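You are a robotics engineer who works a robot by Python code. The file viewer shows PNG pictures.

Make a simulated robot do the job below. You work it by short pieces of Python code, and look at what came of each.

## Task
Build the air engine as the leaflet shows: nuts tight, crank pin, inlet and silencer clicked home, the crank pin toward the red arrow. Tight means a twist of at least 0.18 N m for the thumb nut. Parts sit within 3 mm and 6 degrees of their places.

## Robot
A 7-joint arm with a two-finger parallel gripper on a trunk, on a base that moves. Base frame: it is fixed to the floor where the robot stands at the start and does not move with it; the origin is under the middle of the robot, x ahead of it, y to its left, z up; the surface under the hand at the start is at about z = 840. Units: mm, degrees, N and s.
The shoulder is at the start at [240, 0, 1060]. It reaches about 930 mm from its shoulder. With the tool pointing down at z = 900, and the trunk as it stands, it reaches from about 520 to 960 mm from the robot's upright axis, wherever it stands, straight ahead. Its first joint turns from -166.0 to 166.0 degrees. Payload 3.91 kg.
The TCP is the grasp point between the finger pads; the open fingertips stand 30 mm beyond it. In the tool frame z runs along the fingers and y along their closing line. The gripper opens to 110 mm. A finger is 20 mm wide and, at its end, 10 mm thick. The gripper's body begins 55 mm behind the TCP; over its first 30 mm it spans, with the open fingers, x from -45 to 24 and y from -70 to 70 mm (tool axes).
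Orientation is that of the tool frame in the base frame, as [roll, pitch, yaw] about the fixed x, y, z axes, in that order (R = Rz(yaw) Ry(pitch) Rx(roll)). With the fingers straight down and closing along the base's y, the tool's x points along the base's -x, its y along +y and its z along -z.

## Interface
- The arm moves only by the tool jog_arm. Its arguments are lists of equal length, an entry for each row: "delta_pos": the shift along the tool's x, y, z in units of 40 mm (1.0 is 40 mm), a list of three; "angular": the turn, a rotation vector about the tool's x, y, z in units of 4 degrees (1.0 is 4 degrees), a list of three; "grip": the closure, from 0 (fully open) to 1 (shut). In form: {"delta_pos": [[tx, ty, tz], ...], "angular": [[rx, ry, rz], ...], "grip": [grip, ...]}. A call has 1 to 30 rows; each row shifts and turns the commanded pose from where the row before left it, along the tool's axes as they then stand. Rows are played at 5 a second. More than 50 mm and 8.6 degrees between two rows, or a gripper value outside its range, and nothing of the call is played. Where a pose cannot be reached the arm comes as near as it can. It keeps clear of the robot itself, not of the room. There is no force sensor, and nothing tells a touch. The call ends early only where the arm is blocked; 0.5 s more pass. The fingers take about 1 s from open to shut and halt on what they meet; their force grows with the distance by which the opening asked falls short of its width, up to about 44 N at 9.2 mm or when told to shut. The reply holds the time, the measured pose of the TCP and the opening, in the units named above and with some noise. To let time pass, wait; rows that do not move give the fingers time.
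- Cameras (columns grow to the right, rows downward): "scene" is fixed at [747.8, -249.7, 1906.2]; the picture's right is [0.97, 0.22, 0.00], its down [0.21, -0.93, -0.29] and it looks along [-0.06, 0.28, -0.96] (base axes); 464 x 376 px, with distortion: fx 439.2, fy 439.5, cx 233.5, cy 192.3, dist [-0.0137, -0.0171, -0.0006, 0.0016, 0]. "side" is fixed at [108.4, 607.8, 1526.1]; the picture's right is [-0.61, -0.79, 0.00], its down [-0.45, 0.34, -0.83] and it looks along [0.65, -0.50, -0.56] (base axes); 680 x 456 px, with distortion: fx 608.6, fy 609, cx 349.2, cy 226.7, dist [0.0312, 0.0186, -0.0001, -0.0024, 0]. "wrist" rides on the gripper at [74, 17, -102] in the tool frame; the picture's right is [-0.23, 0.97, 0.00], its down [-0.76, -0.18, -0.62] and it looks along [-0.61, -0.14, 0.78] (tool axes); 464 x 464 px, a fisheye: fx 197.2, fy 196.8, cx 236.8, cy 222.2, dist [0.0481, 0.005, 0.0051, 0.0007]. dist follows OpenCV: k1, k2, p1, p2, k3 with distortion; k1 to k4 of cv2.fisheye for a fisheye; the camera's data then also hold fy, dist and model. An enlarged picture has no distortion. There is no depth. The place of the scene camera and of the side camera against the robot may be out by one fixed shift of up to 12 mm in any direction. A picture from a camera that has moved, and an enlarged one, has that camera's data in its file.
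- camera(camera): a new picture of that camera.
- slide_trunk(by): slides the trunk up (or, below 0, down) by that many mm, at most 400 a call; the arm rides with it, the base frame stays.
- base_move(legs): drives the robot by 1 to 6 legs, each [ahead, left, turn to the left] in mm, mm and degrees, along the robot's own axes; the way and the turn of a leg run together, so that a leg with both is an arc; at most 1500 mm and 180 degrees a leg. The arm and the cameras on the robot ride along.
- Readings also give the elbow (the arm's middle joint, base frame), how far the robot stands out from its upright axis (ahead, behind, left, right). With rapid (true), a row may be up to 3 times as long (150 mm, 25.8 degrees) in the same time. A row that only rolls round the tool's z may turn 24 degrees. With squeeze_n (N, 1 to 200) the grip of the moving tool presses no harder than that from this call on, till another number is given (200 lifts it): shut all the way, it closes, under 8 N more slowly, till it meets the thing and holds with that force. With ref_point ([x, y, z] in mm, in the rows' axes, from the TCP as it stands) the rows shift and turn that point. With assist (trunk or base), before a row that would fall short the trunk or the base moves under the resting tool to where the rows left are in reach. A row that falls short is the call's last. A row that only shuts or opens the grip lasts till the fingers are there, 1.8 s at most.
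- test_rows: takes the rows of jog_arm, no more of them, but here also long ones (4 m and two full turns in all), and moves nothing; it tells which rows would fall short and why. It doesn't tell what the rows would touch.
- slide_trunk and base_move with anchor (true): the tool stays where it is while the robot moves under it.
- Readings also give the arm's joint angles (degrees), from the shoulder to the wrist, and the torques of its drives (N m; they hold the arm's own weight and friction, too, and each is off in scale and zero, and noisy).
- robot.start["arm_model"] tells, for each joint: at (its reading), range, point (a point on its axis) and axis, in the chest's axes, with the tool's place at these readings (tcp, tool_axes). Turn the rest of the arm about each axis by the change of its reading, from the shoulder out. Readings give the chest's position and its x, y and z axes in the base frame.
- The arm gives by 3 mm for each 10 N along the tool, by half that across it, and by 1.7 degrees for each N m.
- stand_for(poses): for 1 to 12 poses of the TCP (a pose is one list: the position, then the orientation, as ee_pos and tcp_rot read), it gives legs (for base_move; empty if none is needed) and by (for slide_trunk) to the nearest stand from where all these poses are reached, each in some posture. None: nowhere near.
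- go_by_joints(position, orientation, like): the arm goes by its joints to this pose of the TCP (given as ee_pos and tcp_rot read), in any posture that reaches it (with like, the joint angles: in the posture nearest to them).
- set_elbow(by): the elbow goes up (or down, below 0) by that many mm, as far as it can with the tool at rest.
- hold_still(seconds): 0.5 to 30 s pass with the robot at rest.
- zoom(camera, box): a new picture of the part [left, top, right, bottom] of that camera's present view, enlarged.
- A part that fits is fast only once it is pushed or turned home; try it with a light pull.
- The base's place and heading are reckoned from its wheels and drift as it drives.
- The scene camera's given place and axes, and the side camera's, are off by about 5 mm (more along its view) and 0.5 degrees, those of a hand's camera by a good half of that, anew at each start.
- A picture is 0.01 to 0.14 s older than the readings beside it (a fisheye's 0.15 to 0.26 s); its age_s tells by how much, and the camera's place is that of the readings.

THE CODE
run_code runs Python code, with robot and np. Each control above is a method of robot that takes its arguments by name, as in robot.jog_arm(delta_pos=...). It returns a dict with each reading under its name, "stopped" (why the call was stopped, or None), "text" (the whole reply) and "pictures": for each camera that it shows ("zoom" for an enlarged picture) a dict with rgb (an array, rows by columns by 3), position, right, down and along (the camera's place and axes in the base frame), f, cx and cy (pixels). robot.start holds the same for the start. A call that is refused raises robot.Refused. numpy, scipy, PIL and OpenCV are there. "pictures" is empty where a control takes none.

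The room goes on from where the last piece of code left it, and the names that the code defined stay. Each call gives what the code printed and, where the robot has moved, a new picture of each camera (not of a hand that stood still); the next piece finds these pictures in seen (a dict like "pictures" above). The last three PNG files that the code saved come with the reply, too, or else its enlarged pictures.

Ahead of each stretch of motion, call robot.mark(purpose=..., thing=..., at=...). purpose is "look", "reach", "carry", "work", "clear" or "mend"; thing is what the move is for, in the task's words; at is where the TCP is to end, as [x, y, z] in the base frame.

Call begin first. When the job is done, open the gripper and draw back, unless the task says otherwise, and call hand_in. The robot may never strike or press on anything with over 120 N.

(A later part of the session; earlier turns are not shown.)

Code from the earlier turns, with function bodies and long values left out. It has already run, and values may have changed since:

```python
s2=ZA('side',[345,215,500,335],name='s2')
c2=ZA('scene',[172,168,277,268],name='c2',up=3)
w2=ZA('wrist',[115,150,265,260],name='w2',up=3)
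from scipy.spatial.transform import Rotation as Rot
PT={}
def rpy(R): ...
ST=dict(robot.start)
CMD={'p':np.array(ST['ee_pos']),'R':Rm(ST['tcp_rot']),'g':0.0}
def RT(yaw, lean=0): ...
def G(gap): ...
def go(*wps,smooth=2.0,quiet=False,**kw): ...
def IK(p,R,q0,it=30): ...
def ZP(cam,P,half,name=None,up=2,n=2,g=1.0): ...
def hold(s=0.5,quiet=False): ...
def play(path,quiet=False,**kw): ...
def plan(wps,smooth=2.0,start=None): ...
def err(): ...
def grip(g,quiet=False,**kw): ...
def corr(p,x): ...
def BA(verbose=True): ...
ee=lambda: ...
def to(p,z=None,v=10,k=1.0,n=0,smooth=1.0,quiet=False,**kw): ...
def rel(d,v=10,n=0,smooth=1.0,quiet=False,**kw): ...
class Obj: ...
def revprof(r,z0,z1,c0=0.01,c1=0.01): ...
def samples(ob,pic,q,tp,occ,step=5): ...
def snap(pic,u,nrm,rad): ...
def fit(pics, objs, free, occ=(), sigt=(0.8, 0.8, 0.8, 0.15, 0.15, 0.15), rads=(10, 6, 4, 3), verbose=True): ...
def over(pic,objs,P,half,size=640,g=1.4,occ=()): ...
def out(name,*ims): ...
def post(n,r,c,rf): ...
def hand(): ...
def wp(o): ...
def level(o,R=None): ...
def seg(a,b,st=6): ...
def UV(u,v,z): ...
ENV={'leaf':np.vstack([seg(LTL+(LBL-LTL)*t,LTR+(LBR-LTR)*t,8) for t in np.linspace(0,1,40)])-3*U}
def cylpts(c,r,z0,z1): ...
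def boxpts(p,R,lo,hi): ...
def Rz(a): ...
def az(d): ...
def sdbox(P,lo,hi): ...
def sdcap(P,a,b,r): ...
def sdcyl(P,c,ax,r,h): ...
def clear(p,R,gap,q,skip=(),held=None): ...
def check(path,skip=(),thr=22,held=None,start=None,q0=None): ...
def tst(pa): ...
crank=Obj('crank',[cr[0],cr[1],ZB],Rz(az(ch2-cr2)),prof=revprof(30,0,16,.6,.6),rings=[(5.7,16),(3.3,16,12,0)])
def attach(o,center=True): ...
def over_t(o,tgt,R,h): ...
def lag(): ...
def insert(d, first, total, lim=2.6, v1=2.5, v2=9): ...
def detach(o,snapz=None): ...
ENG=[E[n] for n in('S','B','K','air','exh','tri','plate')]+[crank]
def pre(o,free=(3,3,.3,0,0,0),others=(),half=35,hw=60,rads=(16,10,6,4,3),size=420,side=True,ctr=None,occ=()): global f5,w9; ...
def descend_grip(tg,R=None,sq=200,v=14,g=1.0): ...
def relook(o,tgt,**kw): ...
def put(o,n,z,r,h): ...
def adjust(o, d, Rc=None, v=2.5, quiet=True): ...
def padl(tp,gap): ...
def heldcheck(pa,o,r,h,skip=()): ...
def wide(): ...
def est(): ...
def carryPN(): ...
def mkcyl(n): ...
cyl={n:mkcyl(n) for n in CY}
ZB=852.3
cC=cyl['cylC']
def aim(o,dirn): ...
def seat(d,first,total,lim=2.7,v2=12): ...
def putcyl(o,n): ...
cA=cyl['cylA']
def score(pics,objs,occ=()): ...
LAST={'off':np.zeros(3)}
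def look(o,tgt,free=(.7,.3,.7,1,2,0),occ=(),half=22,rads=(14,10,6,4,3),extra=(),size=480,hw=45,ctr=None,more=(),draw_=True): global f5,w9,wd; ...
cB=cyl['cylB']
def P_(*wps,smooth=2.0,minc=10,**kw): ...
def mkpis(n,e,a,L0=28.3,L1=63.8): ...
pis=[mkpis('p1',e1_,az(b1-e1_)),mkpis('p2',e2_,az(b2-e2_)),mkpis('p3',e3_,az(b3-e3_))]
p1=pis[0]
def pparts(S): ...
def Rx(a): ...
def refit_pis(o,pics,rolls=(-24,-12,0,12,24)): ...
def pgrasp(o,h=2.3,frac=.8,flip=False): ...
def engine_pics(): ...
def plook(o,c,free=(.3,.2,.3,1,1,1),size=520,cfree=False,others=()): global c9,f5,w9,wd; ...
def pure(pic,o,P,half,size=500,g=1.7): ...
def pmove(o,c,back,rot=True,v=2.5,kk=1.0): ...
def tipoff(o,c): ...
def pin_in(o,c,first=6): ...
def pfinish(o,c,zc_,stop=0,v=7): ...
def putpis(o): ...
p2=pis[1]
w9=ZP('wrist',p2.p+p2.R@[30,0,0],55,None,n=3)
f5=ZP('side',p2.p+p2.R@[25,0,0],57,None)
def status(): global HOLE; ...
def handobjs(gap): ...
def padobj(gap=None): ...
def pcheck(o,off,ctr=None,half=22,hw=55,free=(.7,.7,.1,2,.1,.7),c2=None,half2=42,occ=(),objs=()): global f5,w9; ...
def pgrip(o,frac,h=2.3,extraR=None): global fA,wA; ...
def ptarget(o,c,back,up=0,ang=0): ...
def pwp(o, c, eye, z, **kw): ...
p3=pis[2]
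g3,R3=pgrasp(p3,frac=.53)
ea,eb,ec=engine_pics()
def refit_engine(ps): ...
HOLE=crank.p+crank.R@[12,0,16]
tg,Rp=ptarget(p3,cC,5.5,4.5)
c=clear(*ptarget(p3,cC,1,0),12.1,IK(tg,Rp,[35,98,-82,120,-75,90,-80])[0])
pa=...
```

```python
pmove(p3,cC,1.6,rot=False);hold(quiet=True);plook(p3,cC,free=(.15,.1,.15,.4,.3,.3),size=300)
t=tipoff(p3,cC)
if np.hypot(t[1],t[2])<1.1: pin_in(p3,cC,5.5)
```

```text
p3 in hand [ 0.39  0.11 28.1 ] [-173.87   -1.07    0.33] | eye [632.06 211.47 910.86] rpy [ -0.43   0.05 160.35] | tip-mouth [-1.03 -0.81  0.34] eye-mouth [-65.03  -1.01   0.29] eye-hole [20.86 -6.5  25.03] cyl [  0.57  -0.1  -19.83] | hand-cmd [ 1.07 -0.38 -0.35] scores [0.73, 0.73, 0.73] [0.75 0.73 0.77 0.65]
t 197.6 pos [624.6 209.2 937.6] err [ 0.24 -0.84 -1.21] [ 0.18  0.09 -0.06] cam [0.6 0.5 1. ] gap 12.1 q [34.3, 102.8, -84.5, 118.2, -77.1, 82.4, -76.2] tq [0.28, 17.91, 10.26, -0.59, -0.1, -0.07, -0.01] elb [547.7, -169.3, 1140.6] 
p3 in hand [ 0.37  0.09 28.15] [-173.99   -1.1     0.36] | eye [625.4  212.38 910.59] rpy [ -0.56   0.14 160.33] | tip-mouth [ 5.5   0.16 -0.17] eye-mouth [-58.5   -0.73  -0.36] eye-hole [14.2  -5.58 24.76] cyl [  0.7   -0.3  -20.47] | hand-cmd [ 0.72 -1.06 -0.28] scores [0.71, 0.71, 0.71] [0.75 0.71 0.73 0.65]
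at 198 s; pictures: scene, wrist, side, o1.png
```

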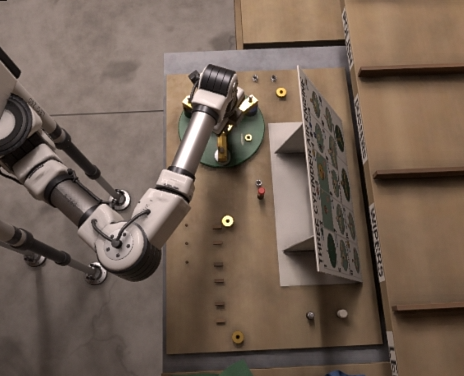

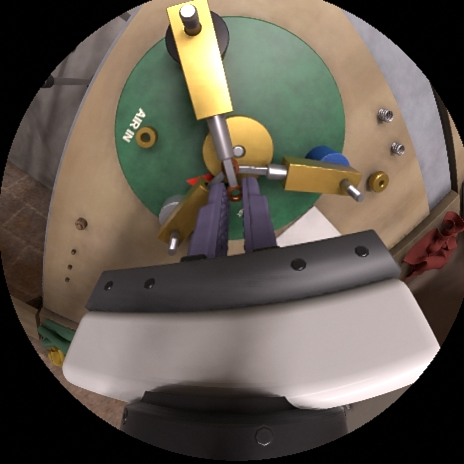

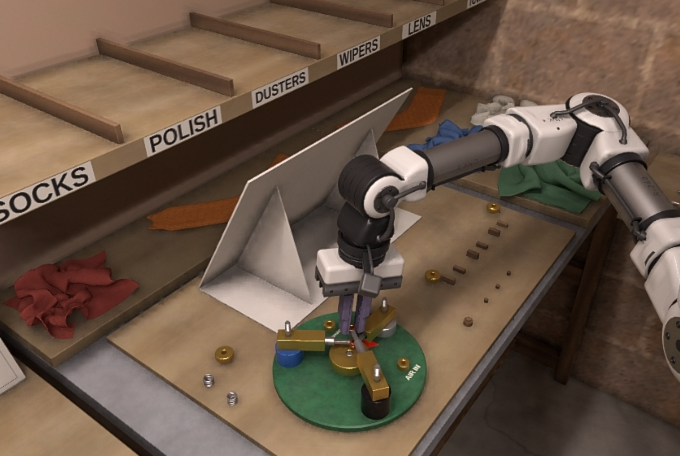

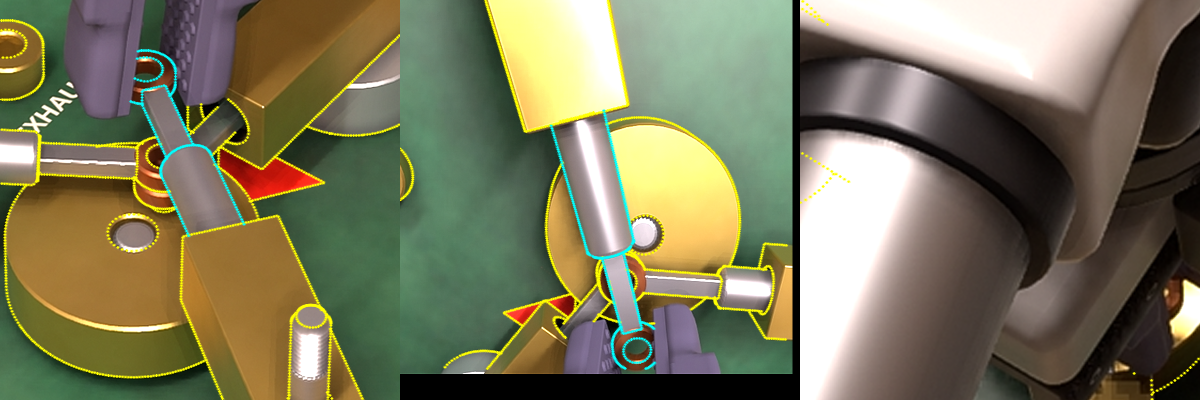

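```python
pe=wp(p3)[0];dv=cC.p-pe;dv[2]=0;dv/=np.linalg.norm(dv)
pa=P_(pwp(p3,cC,HOLE-dv*3,910.1,v=4,w=1),pwp(p3,cC,HOLE+dv*.2,910.0,v=2,w=1),smooth=1,skip=['cylC']);play(pa)
hold(quiet=True);plook(p3,cC,free=(.2,.1,.2,.6,1,.6),size=460,cfree=True)
```

```text
6 rows; ik 0.0 q [ 33. 103. -84. 120. -77.  82. -74.] q7 -76 -74 elbow [ 550. -164. 1144.] {'fing/cylB': (4, 1), 'fing/p2': (7, 5), 'fing/p1': (9, 1)}
t 199.4 pos [608.9 214.2 936.7] err [-1.13 -1.47 -1.52] [ 0.13 -0.04  0.11] cam [1.  0.5 1.1] gap 12.1 q [33.8, 103.1, -84.2, 120.3, -77.1, 82.0, -73.5] tq [-0.02, 18.13, 9.46, -0.6, -0.17, -0.02, -0.08] elb [549.1, -164.7, 1141.9] 
p3 in hand [ 0.38  0.09 28.21] [-174.01   -0.49    0.16] | eye [610.31 218.13 910.02] rpy [ -0.63  -0.43 160.57] | tip-mouth [21.69  0.31  0.01] eye-mouth [-42.3   -0.67  -0.66] eye-hole [-0.89  0.16 24.19] cyl [  0.83  -0.16 -20.32] | hand-cmd [-0.04 -0.97 -0.2 ] scores [0.69, 0.69, 0.69] [0.77 0.72 0.72 0.57]
at 200 s; pictures: scene, wrist, side, o1.png
```

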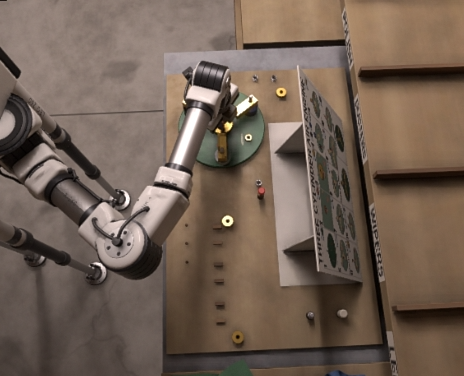

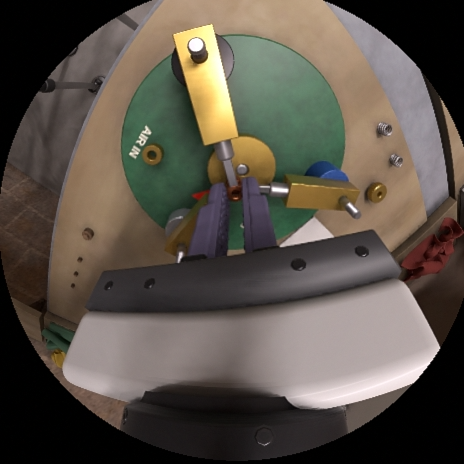

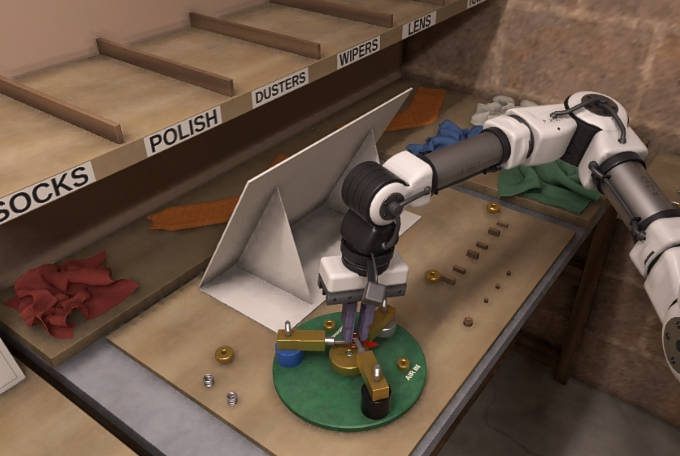

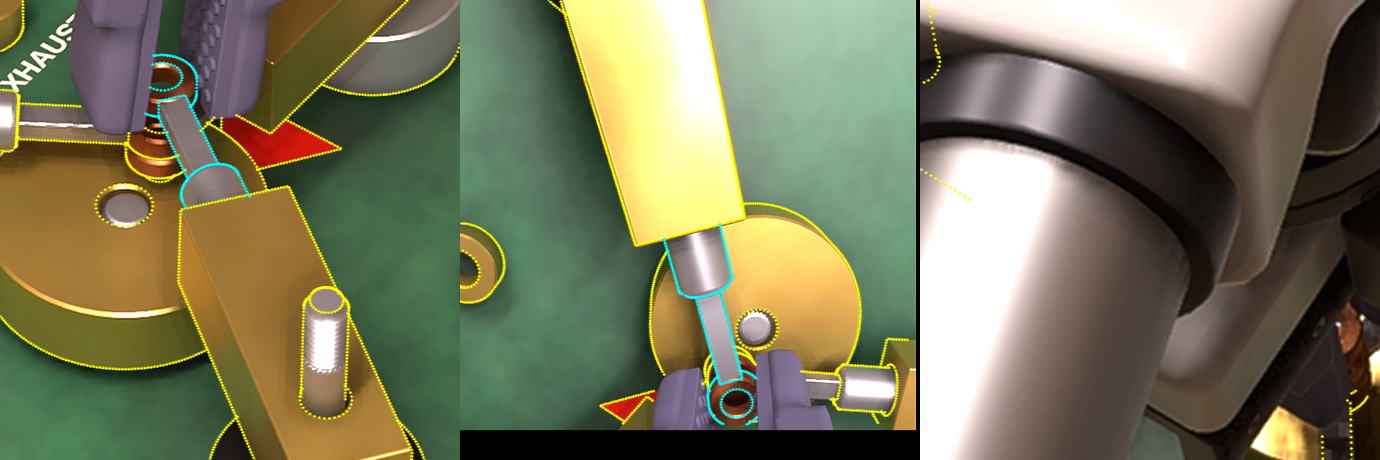

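```python
rel([.75,-.15,-.2],v=1,quiet=True)
putpis(p3);p3.p+=[.7,-.1,0]
# crank pin model from the start pictures
HP=PT['pin'][2]+.2
def mkpin(Lh=11,Ls=30,rh=8,rs=3):
    return [Obj('head',[0,0,0],prof=revprof(rh,-Lh,0,.5,1.2)),Obj('shank',[0,0,0],prof=revprof(rs,-Lh-Ls,-Lh,.8,.01))]
pin=Obj('pin',[*PT['pin'][:2],HP],parts=mkpin(Ls=12))
holder=Obj('holder',[*PT['pin'][:2],ZB],prof=revprof(8,0,24,.01,.8))
s8=ZP('side',pin.p-[0,0,22],57,None,n=3);s8['hand']=False
fit([s2,c2,w2],[pin,holder],{pin:(1,1,1,0,0,0),holder:(1,1,.2,0,0,0)},sigt=None,rads=(6,4,3))
out('o1',over(s2,[pin,holder],pin.p-[0,0,22],32,560))
RP=RT(16,8);gP=pin.p+[0,0,-5.5]-RP[:,2]*24.5
st=dict(CMD);st['g']=G(17.5)
wP=[dict(p=CMD['p']-CMD['R'][:,2]*10,v=6),dict(p=CMD['p']-CMD['R'][:,2]*10+[0,0,35],v=25),dict(p=gP+[-20,15,55],R=RP,g=G(30)),dict(p=gP+[0,0,24],v=22)]
pa=plan(wP+[dict(p=gP)],start=st);check(pa,start=st,thr=30);tst(pa)
```

```text
fit [('si', 'pin', 173, 0.6), ('si', 'holder', 118, 0.7), ('sc', 'pin', 102, 0.9), ('sc', 'holder', 72, 0.8), ('wr', 'pin', 154, 0.9), ('wr', 'holder', 102, 0.7)]
  pin [746.53  70.87 903.53] rpy [-0.  0. -0.]
  holder [746.72  70.95 852.5 ] rpy [ 0. -0. -0.]
13 rows; ik 0.0 q [  46.   97.  -85.  107.  -88.   87. -135.] q7 -135 -74 elbow [ 510. -235. 1105.] {'fing/p3': (0, 0), 'fing/cylB': (5, 0), 'fing/pin': (7, 11), 'fing/p2': (8, 0), 'fing/p1': (11, 0), 'wrist/leaf': (30, 12)}
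every row is in reach
at 201 s; pictures: scene, wrist, side, o1.png
```

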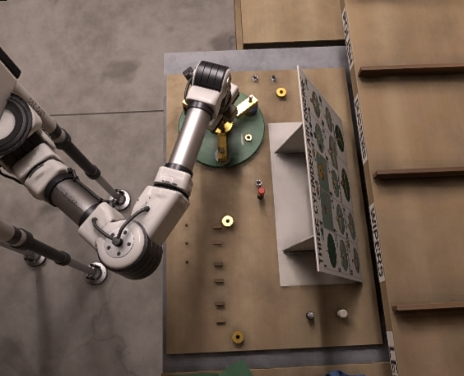

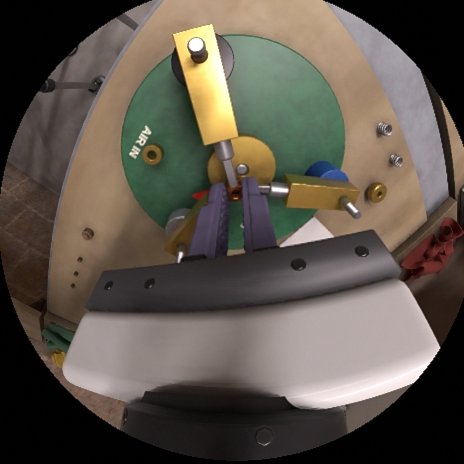

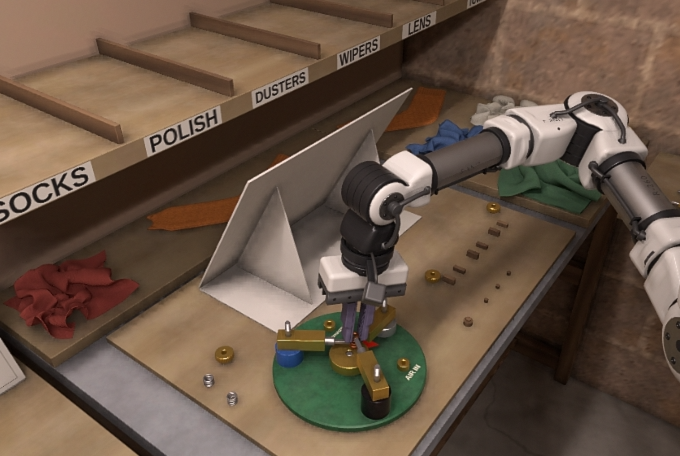

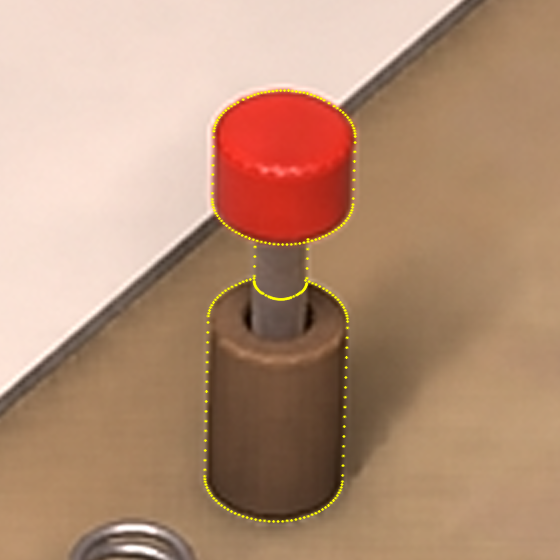

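```python
ENV.pop('p3')
robot.mark(purpose='clear',thing='piston',at=(CMD['p']+[0,0,45]).tolist())
grip(G(17.5),quiet=True)
robot.mark(purpose='reach',thing='crank pin',at=gP.tolist())
pa=P_(*wP);play(pa);hold(quiet=True)
pin.parts=mkpin(Ls=25)
pcheck(pin,np.array([0,0,-1.]),ctr=pin.p-[0,0,2],c2=pin.p-[0,0,10],half2=30,hw=45,free=(1,1,.3,1,1,0),objs=[holder])
ea,eb,ec=engine_pics()
p3.p[2]-=3.5;p3.R=Rz(160.2)@Rot.from_euler('y',-3.5,degrees=True).as_matrix();cC.R=Rz(-20.2)@Rot.from_euler('y',1.2,degrees=True).as_matrix()
def refit_engine(ps):
    fit([ea,eb,ec],ENG,{**{o:(.3,.3,.3,1,1,1) for o in cyl.values()},crank:(.2,.2,.1,0,0,0),**{o:(.7,.7,1.5,3,2,1) for o in ps}},sigt=None,rads=(12,8,5,3),verbose=False);status()
    out('o2',over(eb,[crank]+ps,HOLE+[0,0,12],26,460),over(ec,[crank]+ps,HOLE+[0,0,12],26,460,g=1))
refit_engine([p1,p2,p3])
```

```text
12 rows; ik 0.0 q [  46.   99.  -83.  106.  -85.   89. -136.] q7 -136 -74 elbow [ 510. -233. 1116.] {'fing/cylB': (5, 0), 'fing/p2': (8, 0)}
t 204.0 pos [742.   68.  945.5] err [-1.25 -1.93 -0.79] [ 0.1   0.03 -0.19] cam [ 0.4 -1.1  0.1] gap 30.0 q [47.0, 98.5, -83.1, 106.5, -85.3, 88.2, -135.6] tq [-0.58, 19.73, 10.82, -0.07, -0.23, -0.08, -0.02] elb [507.7, -232.6, 1117.6] 
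[0.54, 0.63, 0.54] hand-cmd [-0.16 -2.2  -0.85] pin in hand [ 1.53  2.12 42.17] moved [ 0.09  0.13 -0.06] [0.03 0.06 0.  ]
crank [607.87 229.51 869.8 ] -74.0 [('cylA', [0.5, 1.9, -127.7]), ('cylB', [0.3, 0.4, 104.7]), ('cylC', [0.7, 1.4, -19.9])] [('p1', [0.43, -0.22, 6.05], [-0.3, -1.1, -75.0]), ('p2', [0.26, 0.5, 11.87], [-0.1, -3.7, 52.1]), ('p3', [0.38, -0.21, 20.82], [-1.6, -3.6, 160.1])]
at 205 s; pictures: scene, wrist, side, o1.png, o2.png
```

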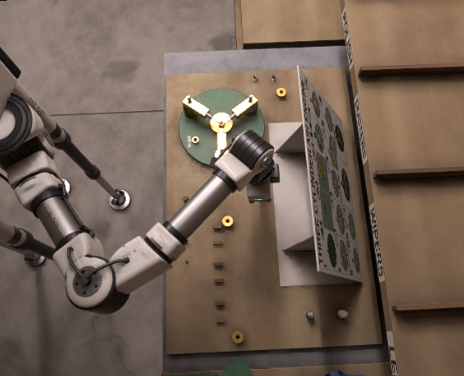

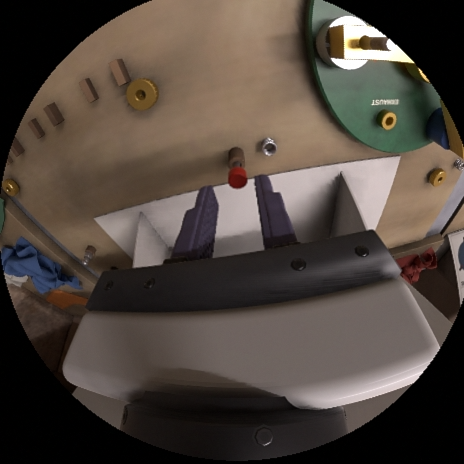

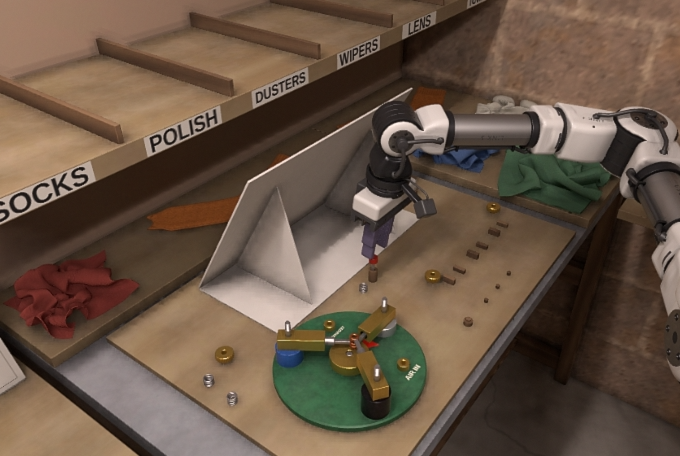

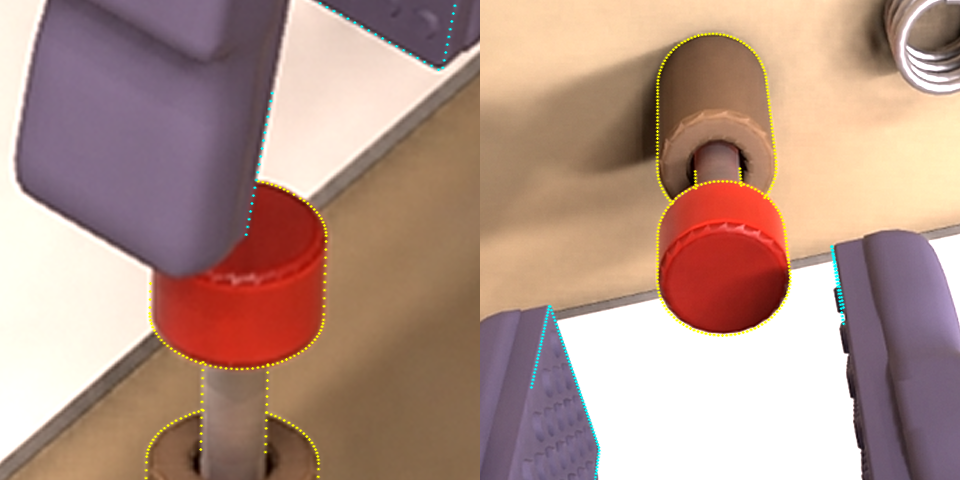

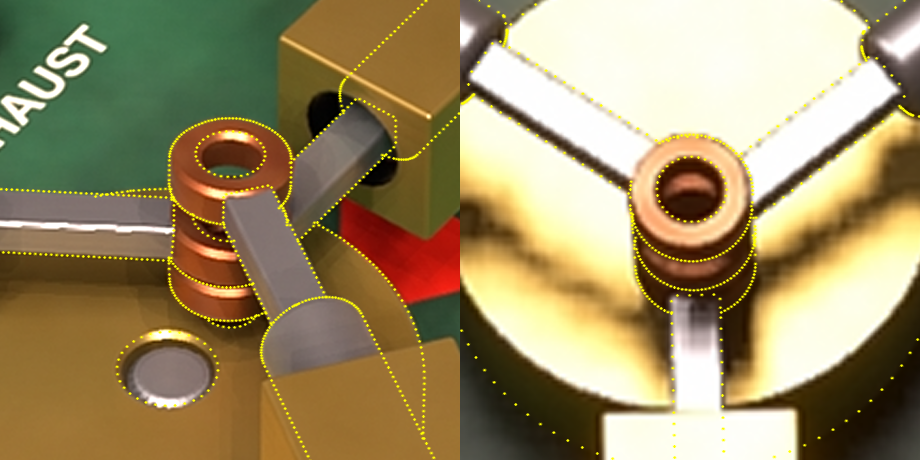

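```python
gP=pin.p+[0,0,-5.5]-RP[:,2]*24.5
off=LAST['off'].copy()
go(dict(p=gP-off*.8+[0,0,4],v=10),dict(p=gP-off*.8,v=4),smooth=1,quiet=True);grip(1.0);hold(quiet=True)
pcheck(pin,off*.8,ctr=pin.p-[0,0,8],c2=pin.p-[0,0,10],half2=30,hw=45,free=(1,1,.3,2,2,0),objs=[holder])
tp=hand();pin.p=tp[1].T@(pin.p-tp[0]);pin.R=tp[1].T@pin.R;pin.tool=True;ENV['pin']=cylpts(holder.p,8,ZB,ZB+24)
# origin at the tip, as that is what has to be aimed
LP=51.0
def pinparts(LP): return [Obj('head',[0,0,0],prof=revprof(8,LP-11,LP,.5,1.2)),Obj('shank',[0,0,0],prof=revprof(3,0,LP-11,.8,.01))]
pin.p=pin.p-pin.R[:,2]*LP;pin.parts=pinparts(LP);print(pin.p)
for o in pis: ENV[o.name]=np.vstack([cylpts(o.p,7,o.p[2]-2.5,o.p[2]+2.5),boxpts(o.p,o.R,[6,-3,-2.5],[28,3,2.5]),boxpts(o.p,o.R,[28,-6,-6],[45,6,6])])
TOP=np.array([*(p3.p[:2]*.6+HOLE[:2]*.4),p3.p[2]+2.5])
Rp=Rz(14)@level(pin)@CMD['R'];tg=over_t(pin,TOP,Rp,7)
pa=P_(dict(p=CMD['p']+[0,0,34],v=12),dict(p=CMD['p']+[-20,15,85],v=32),dict(p=tg+[8,-12,26],R=Rp),dict(p=tg+[0,0,9],v=20),dict(p=tg,v=4.5));tst(pa)
for p,R,g in pa[:7]: print((p+R@pin.p-holder.p).round(1),end=' ')
```

```text
t 206.4 pos [743.   70.7 921. ] err [-0.48 -1.13 -1.91] [ 0.1   0.03 -0.19] cam [-0.  -0.   2.3] gap 14.1 q [46.5, 97.0, -85.5, 107.2, -87.5, 86.5, -134.7] tq [-0.24, 19.9, 10.86, 0.13, -0.24, -0.01, -0.07] elb [510.4, -236.0, 1104.8] 
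[0.66, 0.66, 0.67] hand-cmd [ 0.09 -0.43 -1.11] pin in hand [-0.43 -0.2  18.74] moved [-0.12  1.04 -0.17] [-0.97  0.44 -0.  ]
[ 7.19 -1.01 69.16]
14 rows; ik 0.0 q [  33.  104.  -77.  121.  -78.   88. -120.] q7 -135 -120 elbow [ 548. -160. 1156.] {}
every row is in reach
[-0.6  0.6  3.9] [-0.6  0.6 12.4] [-0.6  0.6 24. ] [-3.6  2.9 40. ] [-12.1   9.4  63.3] [-28.6  25.3  81.5] [-52.8  51.7  87. ]
at 207 s; pictures: scene, wrist, side, o1.png
```

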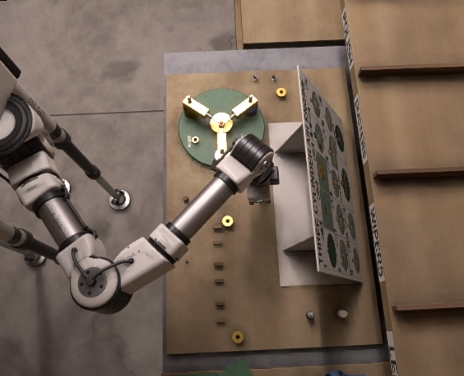

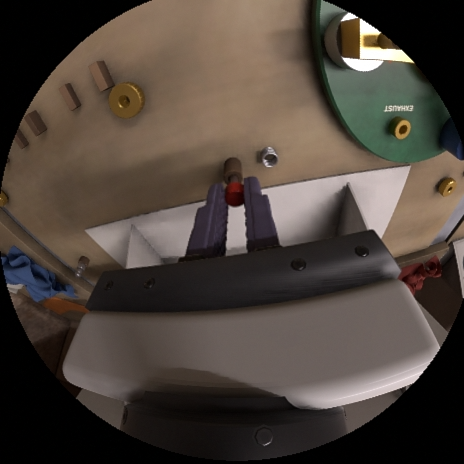

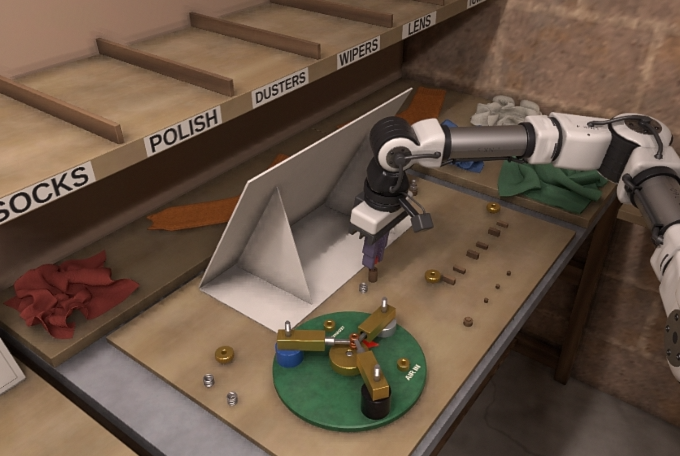

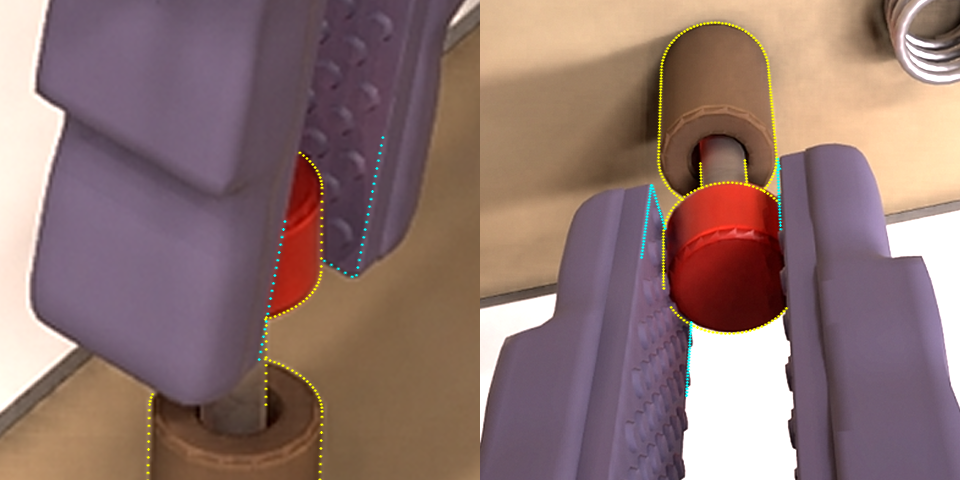

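```python
robot.mark(purpose='carry',thing='crank pin',at=(tg-[0,0,40]).tolist())
pa=P_(dict(p=CMD['p']+[0,0,38],v=12),dict(p=CMD['p']+[-20,15,88],v=32),dict(p=tg+[8,-12,26],R=Rp),dict(p=tg+[0,0,9],v=20),dict(p=tg,v=4.5))
play(pa);hold(quiet=True)
d=look(pin,TOP,free=(1,1,.5,2,2,0),half=36,hw=50,ctr=TOP+[0,0,24],size=700)
```

```text
14 rows; ik 0.0 q [  33.  105.  -77.  121.  -78.   88. -120.] q7 -135 -120 elbow [ 548. -160. 1156.] {}
t 210.0 pos [608.5 215.5 983.6] err [ 0.   -0.7  -1.98] [-0.01 -0.02  0.02] cam [0.7 0.4 0.6] gap 14.1 q [33.2, 104.4, -77.4, 120.9, -78.3, 88.0, -120.3] tq [0.42, 16.96, 9.82, -1.03, -0.27, -0.02, -0.01] elb [548.5, -161.4, 1154.8] 
pin in hand [ 6.86 -1.11 69.13] world [612.72 217.28 914.54] axis [-0.02  0.01  1.  ] yaw 14.1 to target [-1.31  0.57 -5.42] | hand-cmd [ 1.14 -0.64 -1.65] scores [np.float64(0.76), np.float64(0.76), np.float64(0.76)] [0.78 0.71 0.79]
at 211 s; pictures: scene, wrist, side, o1.png
```

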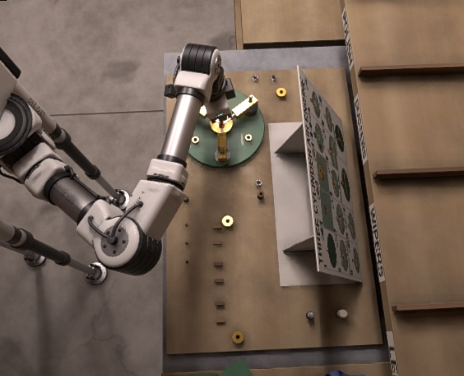

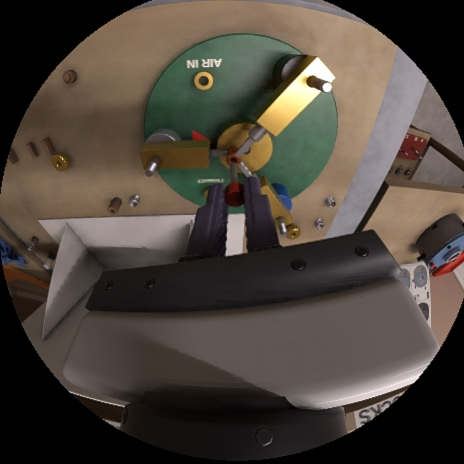

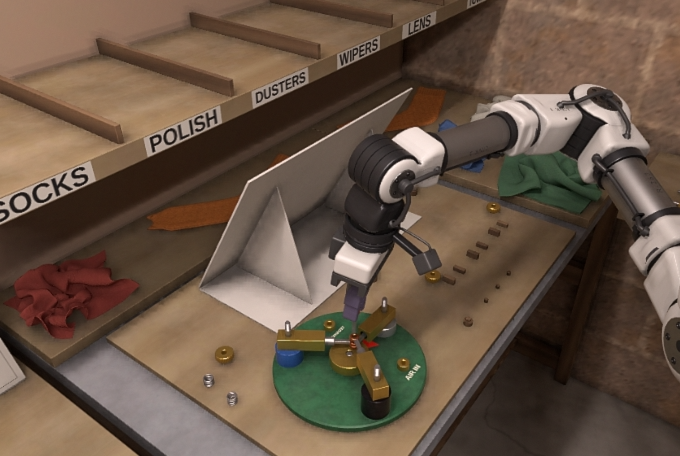

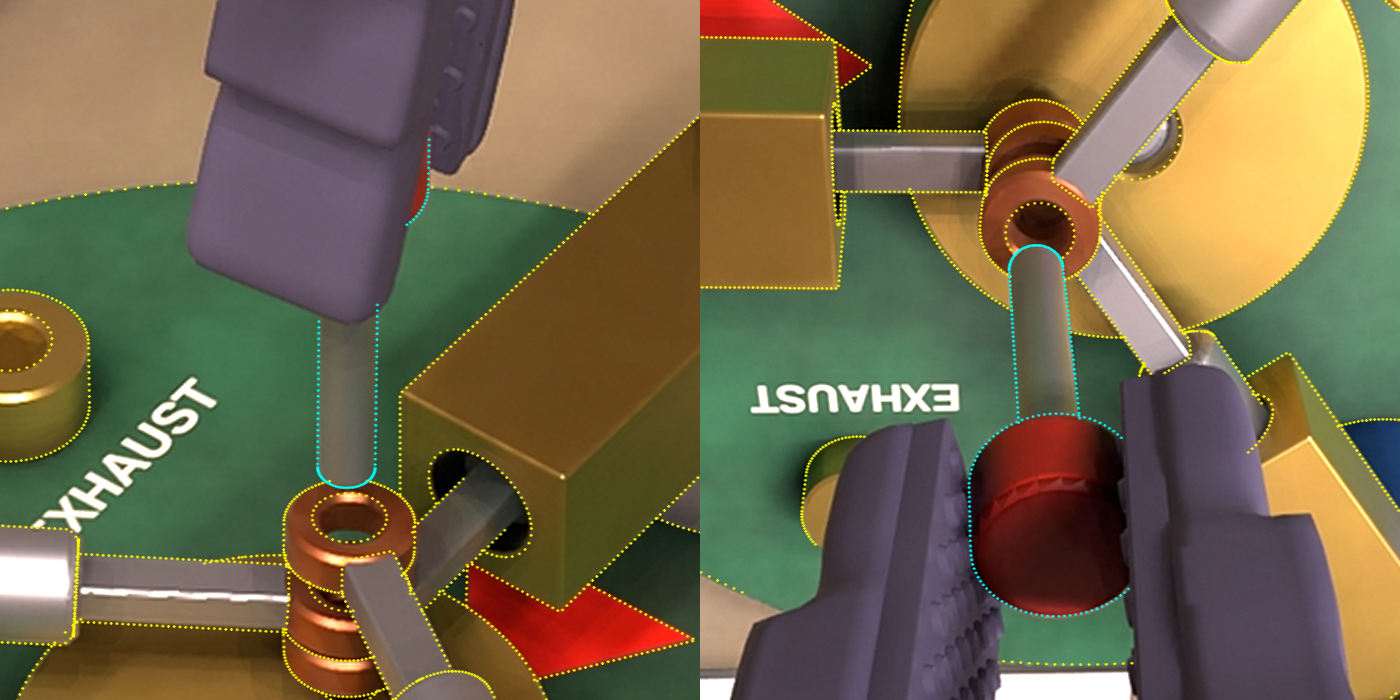

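```python
TOP=np.array([*(p3.p[:2]+[.05,0]),p3.p[2]+2.5]);d=TOP-wp(pin)[0]
adjust(pin,np.array([d[0]*.9,d[1]*.9,d[2]+1.2]),level(pin))
def pinlook(tgt,size=500):
    global d
    hold(quiet=True);d=look(pin,tgt,free=(.4,.3,.2,.7,.7,0),half=32,hw=50,ctr=HOLE+[0,0,22],size=size)
    fit([w9,f5],ENG+[pin],{o:(.7,.7,.7,2,1,.5) for o in pis},sigt=None,rads=(8,5,3),verbose=False)
    print([(o.name,(o.p-HOLE).round(2).tolist()) for o in pis],'tip-hole',wp(pin)[0]-HOLE,'tq',ST['joint torques'])
pinlook(TOP,400)
```

```text
pin in hand [ 6.88 -1.14 69.2 ] world [610.58 217.36 910.94] axis [-0. -0.  1.] yaw 14.1 to target [ 1.03  0.41 -1.82] | hand-cmd [-0.08 -1.12 -0.97] scores [np.float64(0.76), np.float64(0.76), np.float64(0.76)] [0.78 0.71 0.79]
[('p1', [0.46, -0.24, 6.0]), ('p2', [0.21, 0.36, 11.77]), ('p3', [0.33, -0.33, 20.62])] tip-hole [-0.6  -0.61 25.14] tq [-0.03, 17.49, 9.85, -0.99, -0.22, 0.01, -0.05]
at 212 s; pictures: scene, wrist, side, o1.png
```

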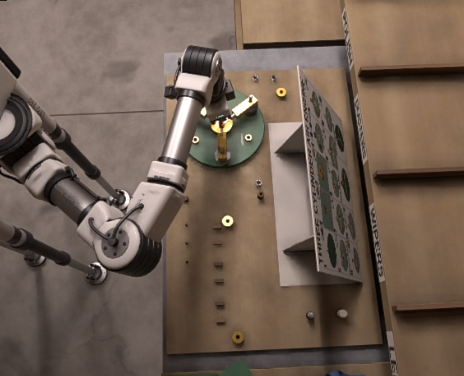

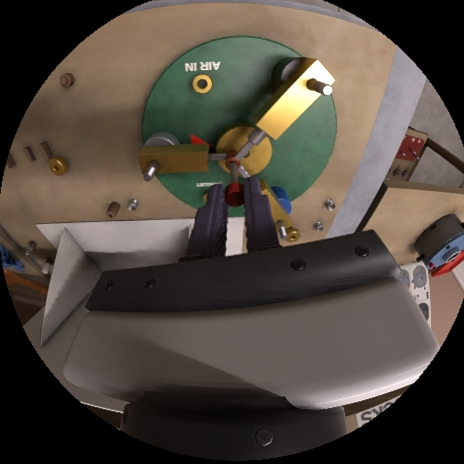

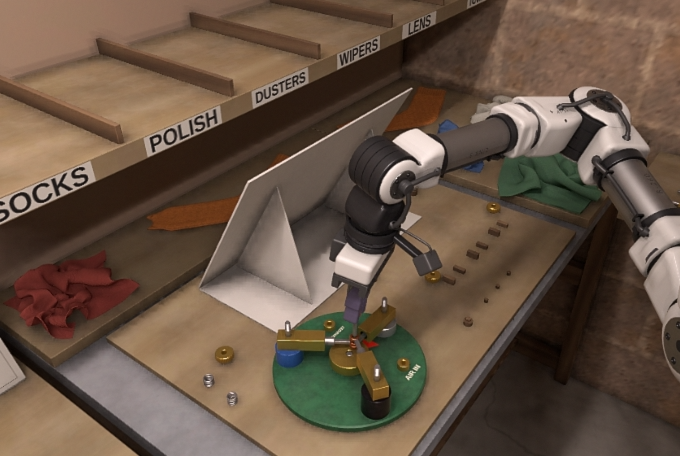

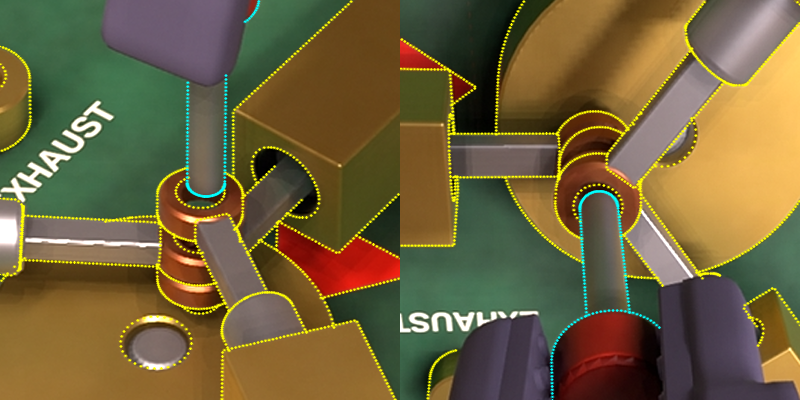

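```python
p0=CMD['p'].copy()
go(dict(p=p0+[.7,.4,-.6],v=1),dict(p=p0+[.7,.5,-8.5],v=2.2),smooth=1)
pinlook(HOLE,400)
```

```text
t 213.4 pos [608.4 215.1 972.6] err [-0.94 -1.51 -0.29] [ 0.12 -0.17  0.05] cam [-0.6  1.2  0.4] gap 14.1 q [33.4, 103.2, -78.6, 121.3, -79.0, 87.1, -120.3] tq [0.28, 17.72, 9.95, -0.79, -0.16, -0.05, 0.01] elb [548.1, -162.4, 1147.5] 
pin in hand [ 6.87 -1.12 69.17] world [611.25 217.75 902.89] axis [ 0. -0.  1.] yaw 14.2 to target [ -0.08   0.22 -17.1 ] | hand-cmd [ 0.08 -1.4  -0.55] scores [np.float64(0.73), np.float64(0.73), np.float64(0.73)] [0.75 0.69 0.75]
[('p1', [0.56, -0.29, 5.87]), ('p2', [0.27, 0.03, 11.56]), ('p3', [0.3, -0.24, 19.83])] tip-hole [ 0.08 -0.22 17.1 ] tq [-0.14, 17.19, 9.3, -0.69, -0.15, -0.01, -0.02]
at 214 s; pictures: scene, wrist, side, o1.png
```

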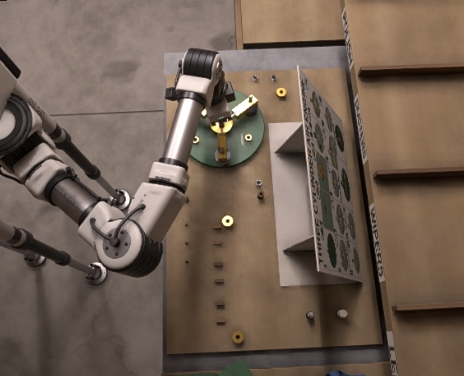

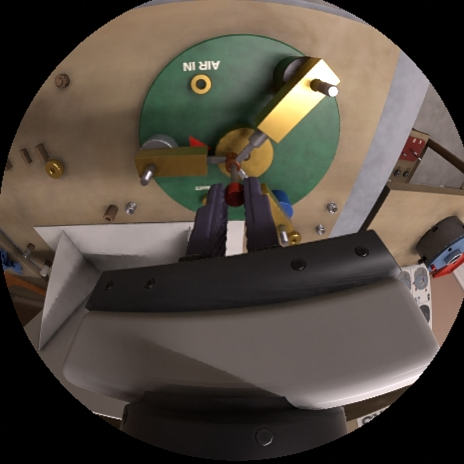

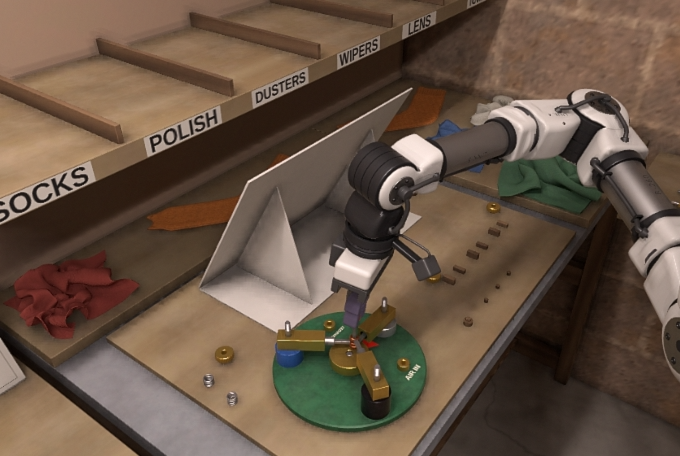

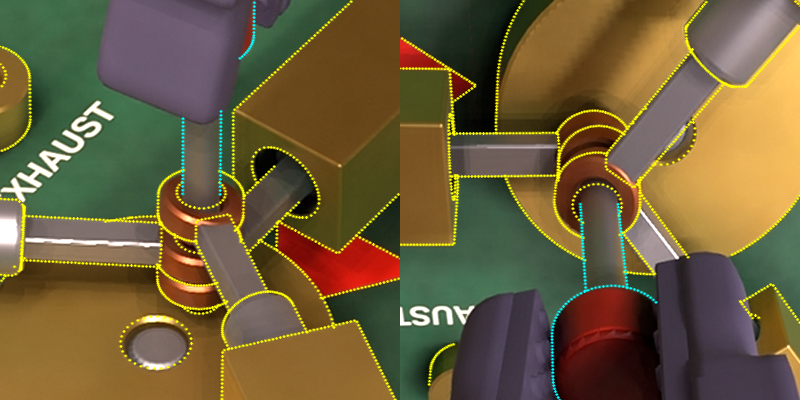

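```python
rel([.15,.25,-7.3],v=2.2);l=lag();print(l)
if l[2]<1.8:
    rel([0,0,-8.0],v=2.2);print(lag())
pinlook(HOLE,460)
```

```text
t 215.4 pos [608.5 217.5 964.4] err [-0.99  0.64 -1.19] [ 0.04 -0.22  0.03] cam [-0.   0.2  0. ] gap 14.1 q [33.2, 102.8, -79.5, 121.7, -79.9, 86.4, -120.0] tq [0.07, 16.28, 9.9, -0.84, -0.04, -0.05, -0.11] elb [552.1, -162.6, 1142.6] 
[-1.37  0.48 -1.15]
t 216.6 pos [609.  215.  958.8] err [-0.49 -1.86  1.21] [ 0.17 -0.26  0.15] cam [0.1 2.2 1. ] gap 14.1 q [33.3, 102.4, -80.2, 121.9, -80.7, 86.0, -119.9] tq [0.07, 15.29, 5.99, -0.2, -0.14, -0.08, -0.03] elb [550.4, -164.8, 1141.2] 
[-0.75 -0.68  2.  ]
pin in hand [ 7.03 -1.08 69.17] world [611.43 218.46 890.08] axis [ 0.01 -0.01  1.  ] yaw 14.2 to target [-0.26 -0.49 -4.28] | hand-cmd [ 0.26 -1.08  1.95] scores [np.float64(0.67), np.float64(0.64), np.float64(0.67)] [0.72 0.65 0.63]
[('p1', [0.48, -0.64, 6.65]), ('p2', [0.23, 0.57, 11.51]), ('p3', [0.47, 0.4, 19.28])] tip-hole [0.26 0.49 4.28] tq [-0.23, 16.81, 9.47, -0.69, -0.28, -0.07, 0.0]
at 217 s; pictures: scene, wrist, side, o1.png
```

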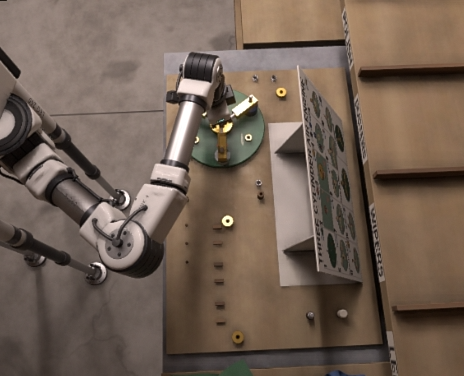

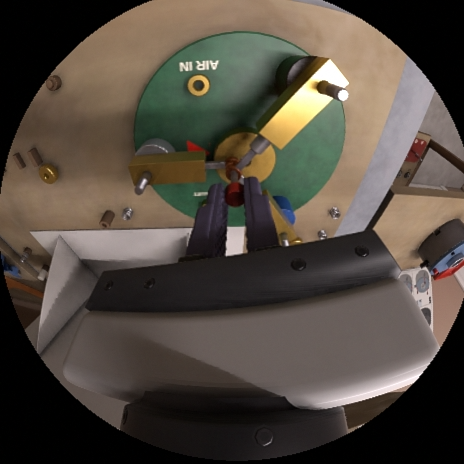

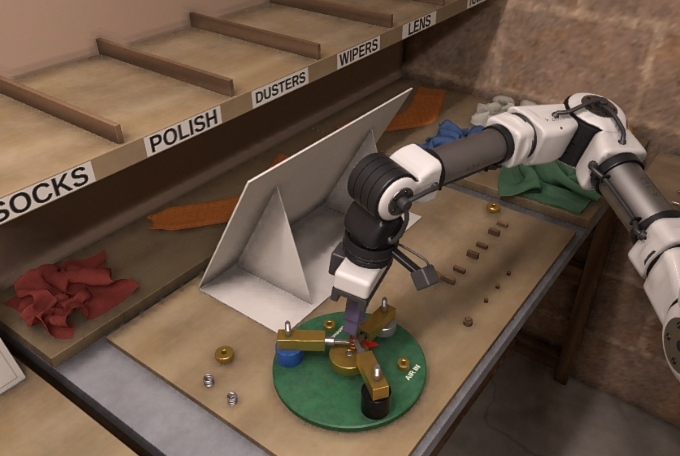

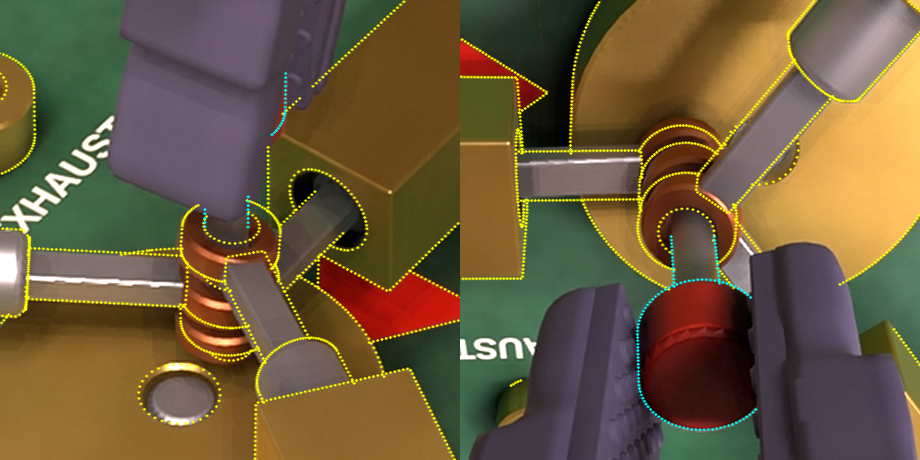

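```python
f5=ZP('side',HOLE+[0,0,10],57,None,n=4)
best=None
import copy
st0=[(o.p.copy(),o.R.copy()) for o in pis]
for dz in ((0,0,0),(-1.5,-1.2,-1.2),(-3,-2.5,-2.2),(-4,-3.3,-3)):
    for o,(p_,R_),z in zip(pis,st0,dz): o.p=p_+[0,0,z];o.R=R_@Rot.from_euler('y',z*1.0,degrees=True).as_matrix()
    fit([w9,f5],pis+[pin],{o:(.7,.7,.7,2,1,.5) for o in pis},sigt=None,rads=(6,4,3),verbose=False,occ=list(cyl.values()))
    sc=score([w9,f5],pis,occ=list(cyl.values())+[pin]);print(dz,sc,[(o.p-HOLE).round(2).tolist() for o in pis])
    if best is None or sc.mean()>best[0]: best=(sc.mean(),[(o.p.copy(),o.R.copy()) for o in pis])
for o,(p_,R_) in zip(pis,best[1]): o.p,o.R=p_,R_
out('o1',over(f5,[],HOLE+[0,0,10],18,600,g=1.8),over(f5,pis+[pin],HOLE+[0,0,10],18,600,g=1.8))
```

```text
(0, 0, 0) [0.62 0.58] [[0.34, -0.45, 7.08], [0.24, 0.55, 11.5], [0.54, 0.51, 19.2]]
(-1.5, -1.2, -1.2) [0.67 0.45] [[-0.09, -0.8, 5.42], [0.23, 0.48, 11.01], [0.5, 0.48, 18.69]]
(-3, -2.5, -2.2) [0.65 0.41] [[0.68, -0.46, 3.85], [0.48, 0.25, 9.22], [0.35, 0.34, 18.0]]
(-4, -3.3, -3) [0.33 0.36] [[0.8, -0.37, 2.16], [0.32, 0.65, 8.28], [0.19, 0.5, 16.98]]
at 217 s; pictures: o1.png
```

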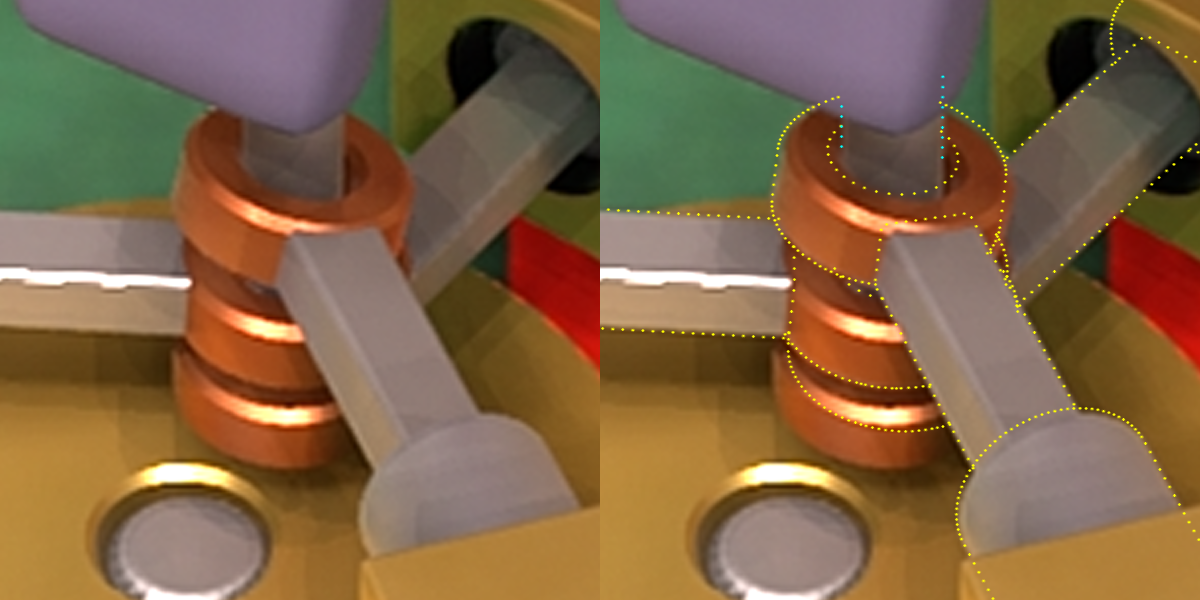

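```python
def Ry(a): return Rot.from_euler('y',a,degrees=True).as_matrix()
def fit_eyes(pics,zs,rolls=(-12,0,12),extra=()):
    for o,c,zz,z0 in zip(pis[::-1],(cC,cA,cB),zs[::-1],(910.4,901.8,892.7)):
        res=[];y=az(c.p-HOLE);oc=[x for x in pis if x is not o]+list(cyl.values())+list(extra)
        for z in zz:
            for r_ in rolls:
                o.p=HOLE+[.3,0,z];o.R=Rz(y)@Ry(-np.degrees((z0-HOLE[2]-z)/75))@Rx(r_)
                fit(pics,[o],{o:(.7,.7,.7,4,1.5,.5)},sigt=None,rads=(8,5,3),verbose=False,occ=oc)
                res.append((score(pics,[o],occ=oc).mean(),o.p.copy(),o.R.copy()))
        b=max(res,key=lambda r_:r_[0]);o.p,o.R=b[1:];print(o.name,round(b[0],2),(o.p-HOLE).round(2),rpy(o.R).round(1))
fit_eyes([w9,f5],[(2.8,4,5.2),(9.3,10.5,11.5),(17,18.2,19.4)],extra=[pin])
out('o1',over(f5,pis+[pin],HOLE+[0,0,10],18,560,g=1.8),over(w9,pis+[pin],HOLE+[0,0,12],20,560,g=2))
```

```text
p3 0.66 [ 0.18  0.41 18.86] [-13.6  -6.  160.8]
p2 0.77 [ 0.18  0.56 11.58] [ 0.4 -4.3 52.6]
p1 0.55 [ 0.02 -0.31  4.48] [ -0.6  -4.4 -74.5]
at 217 s; pictures: o1.png
```

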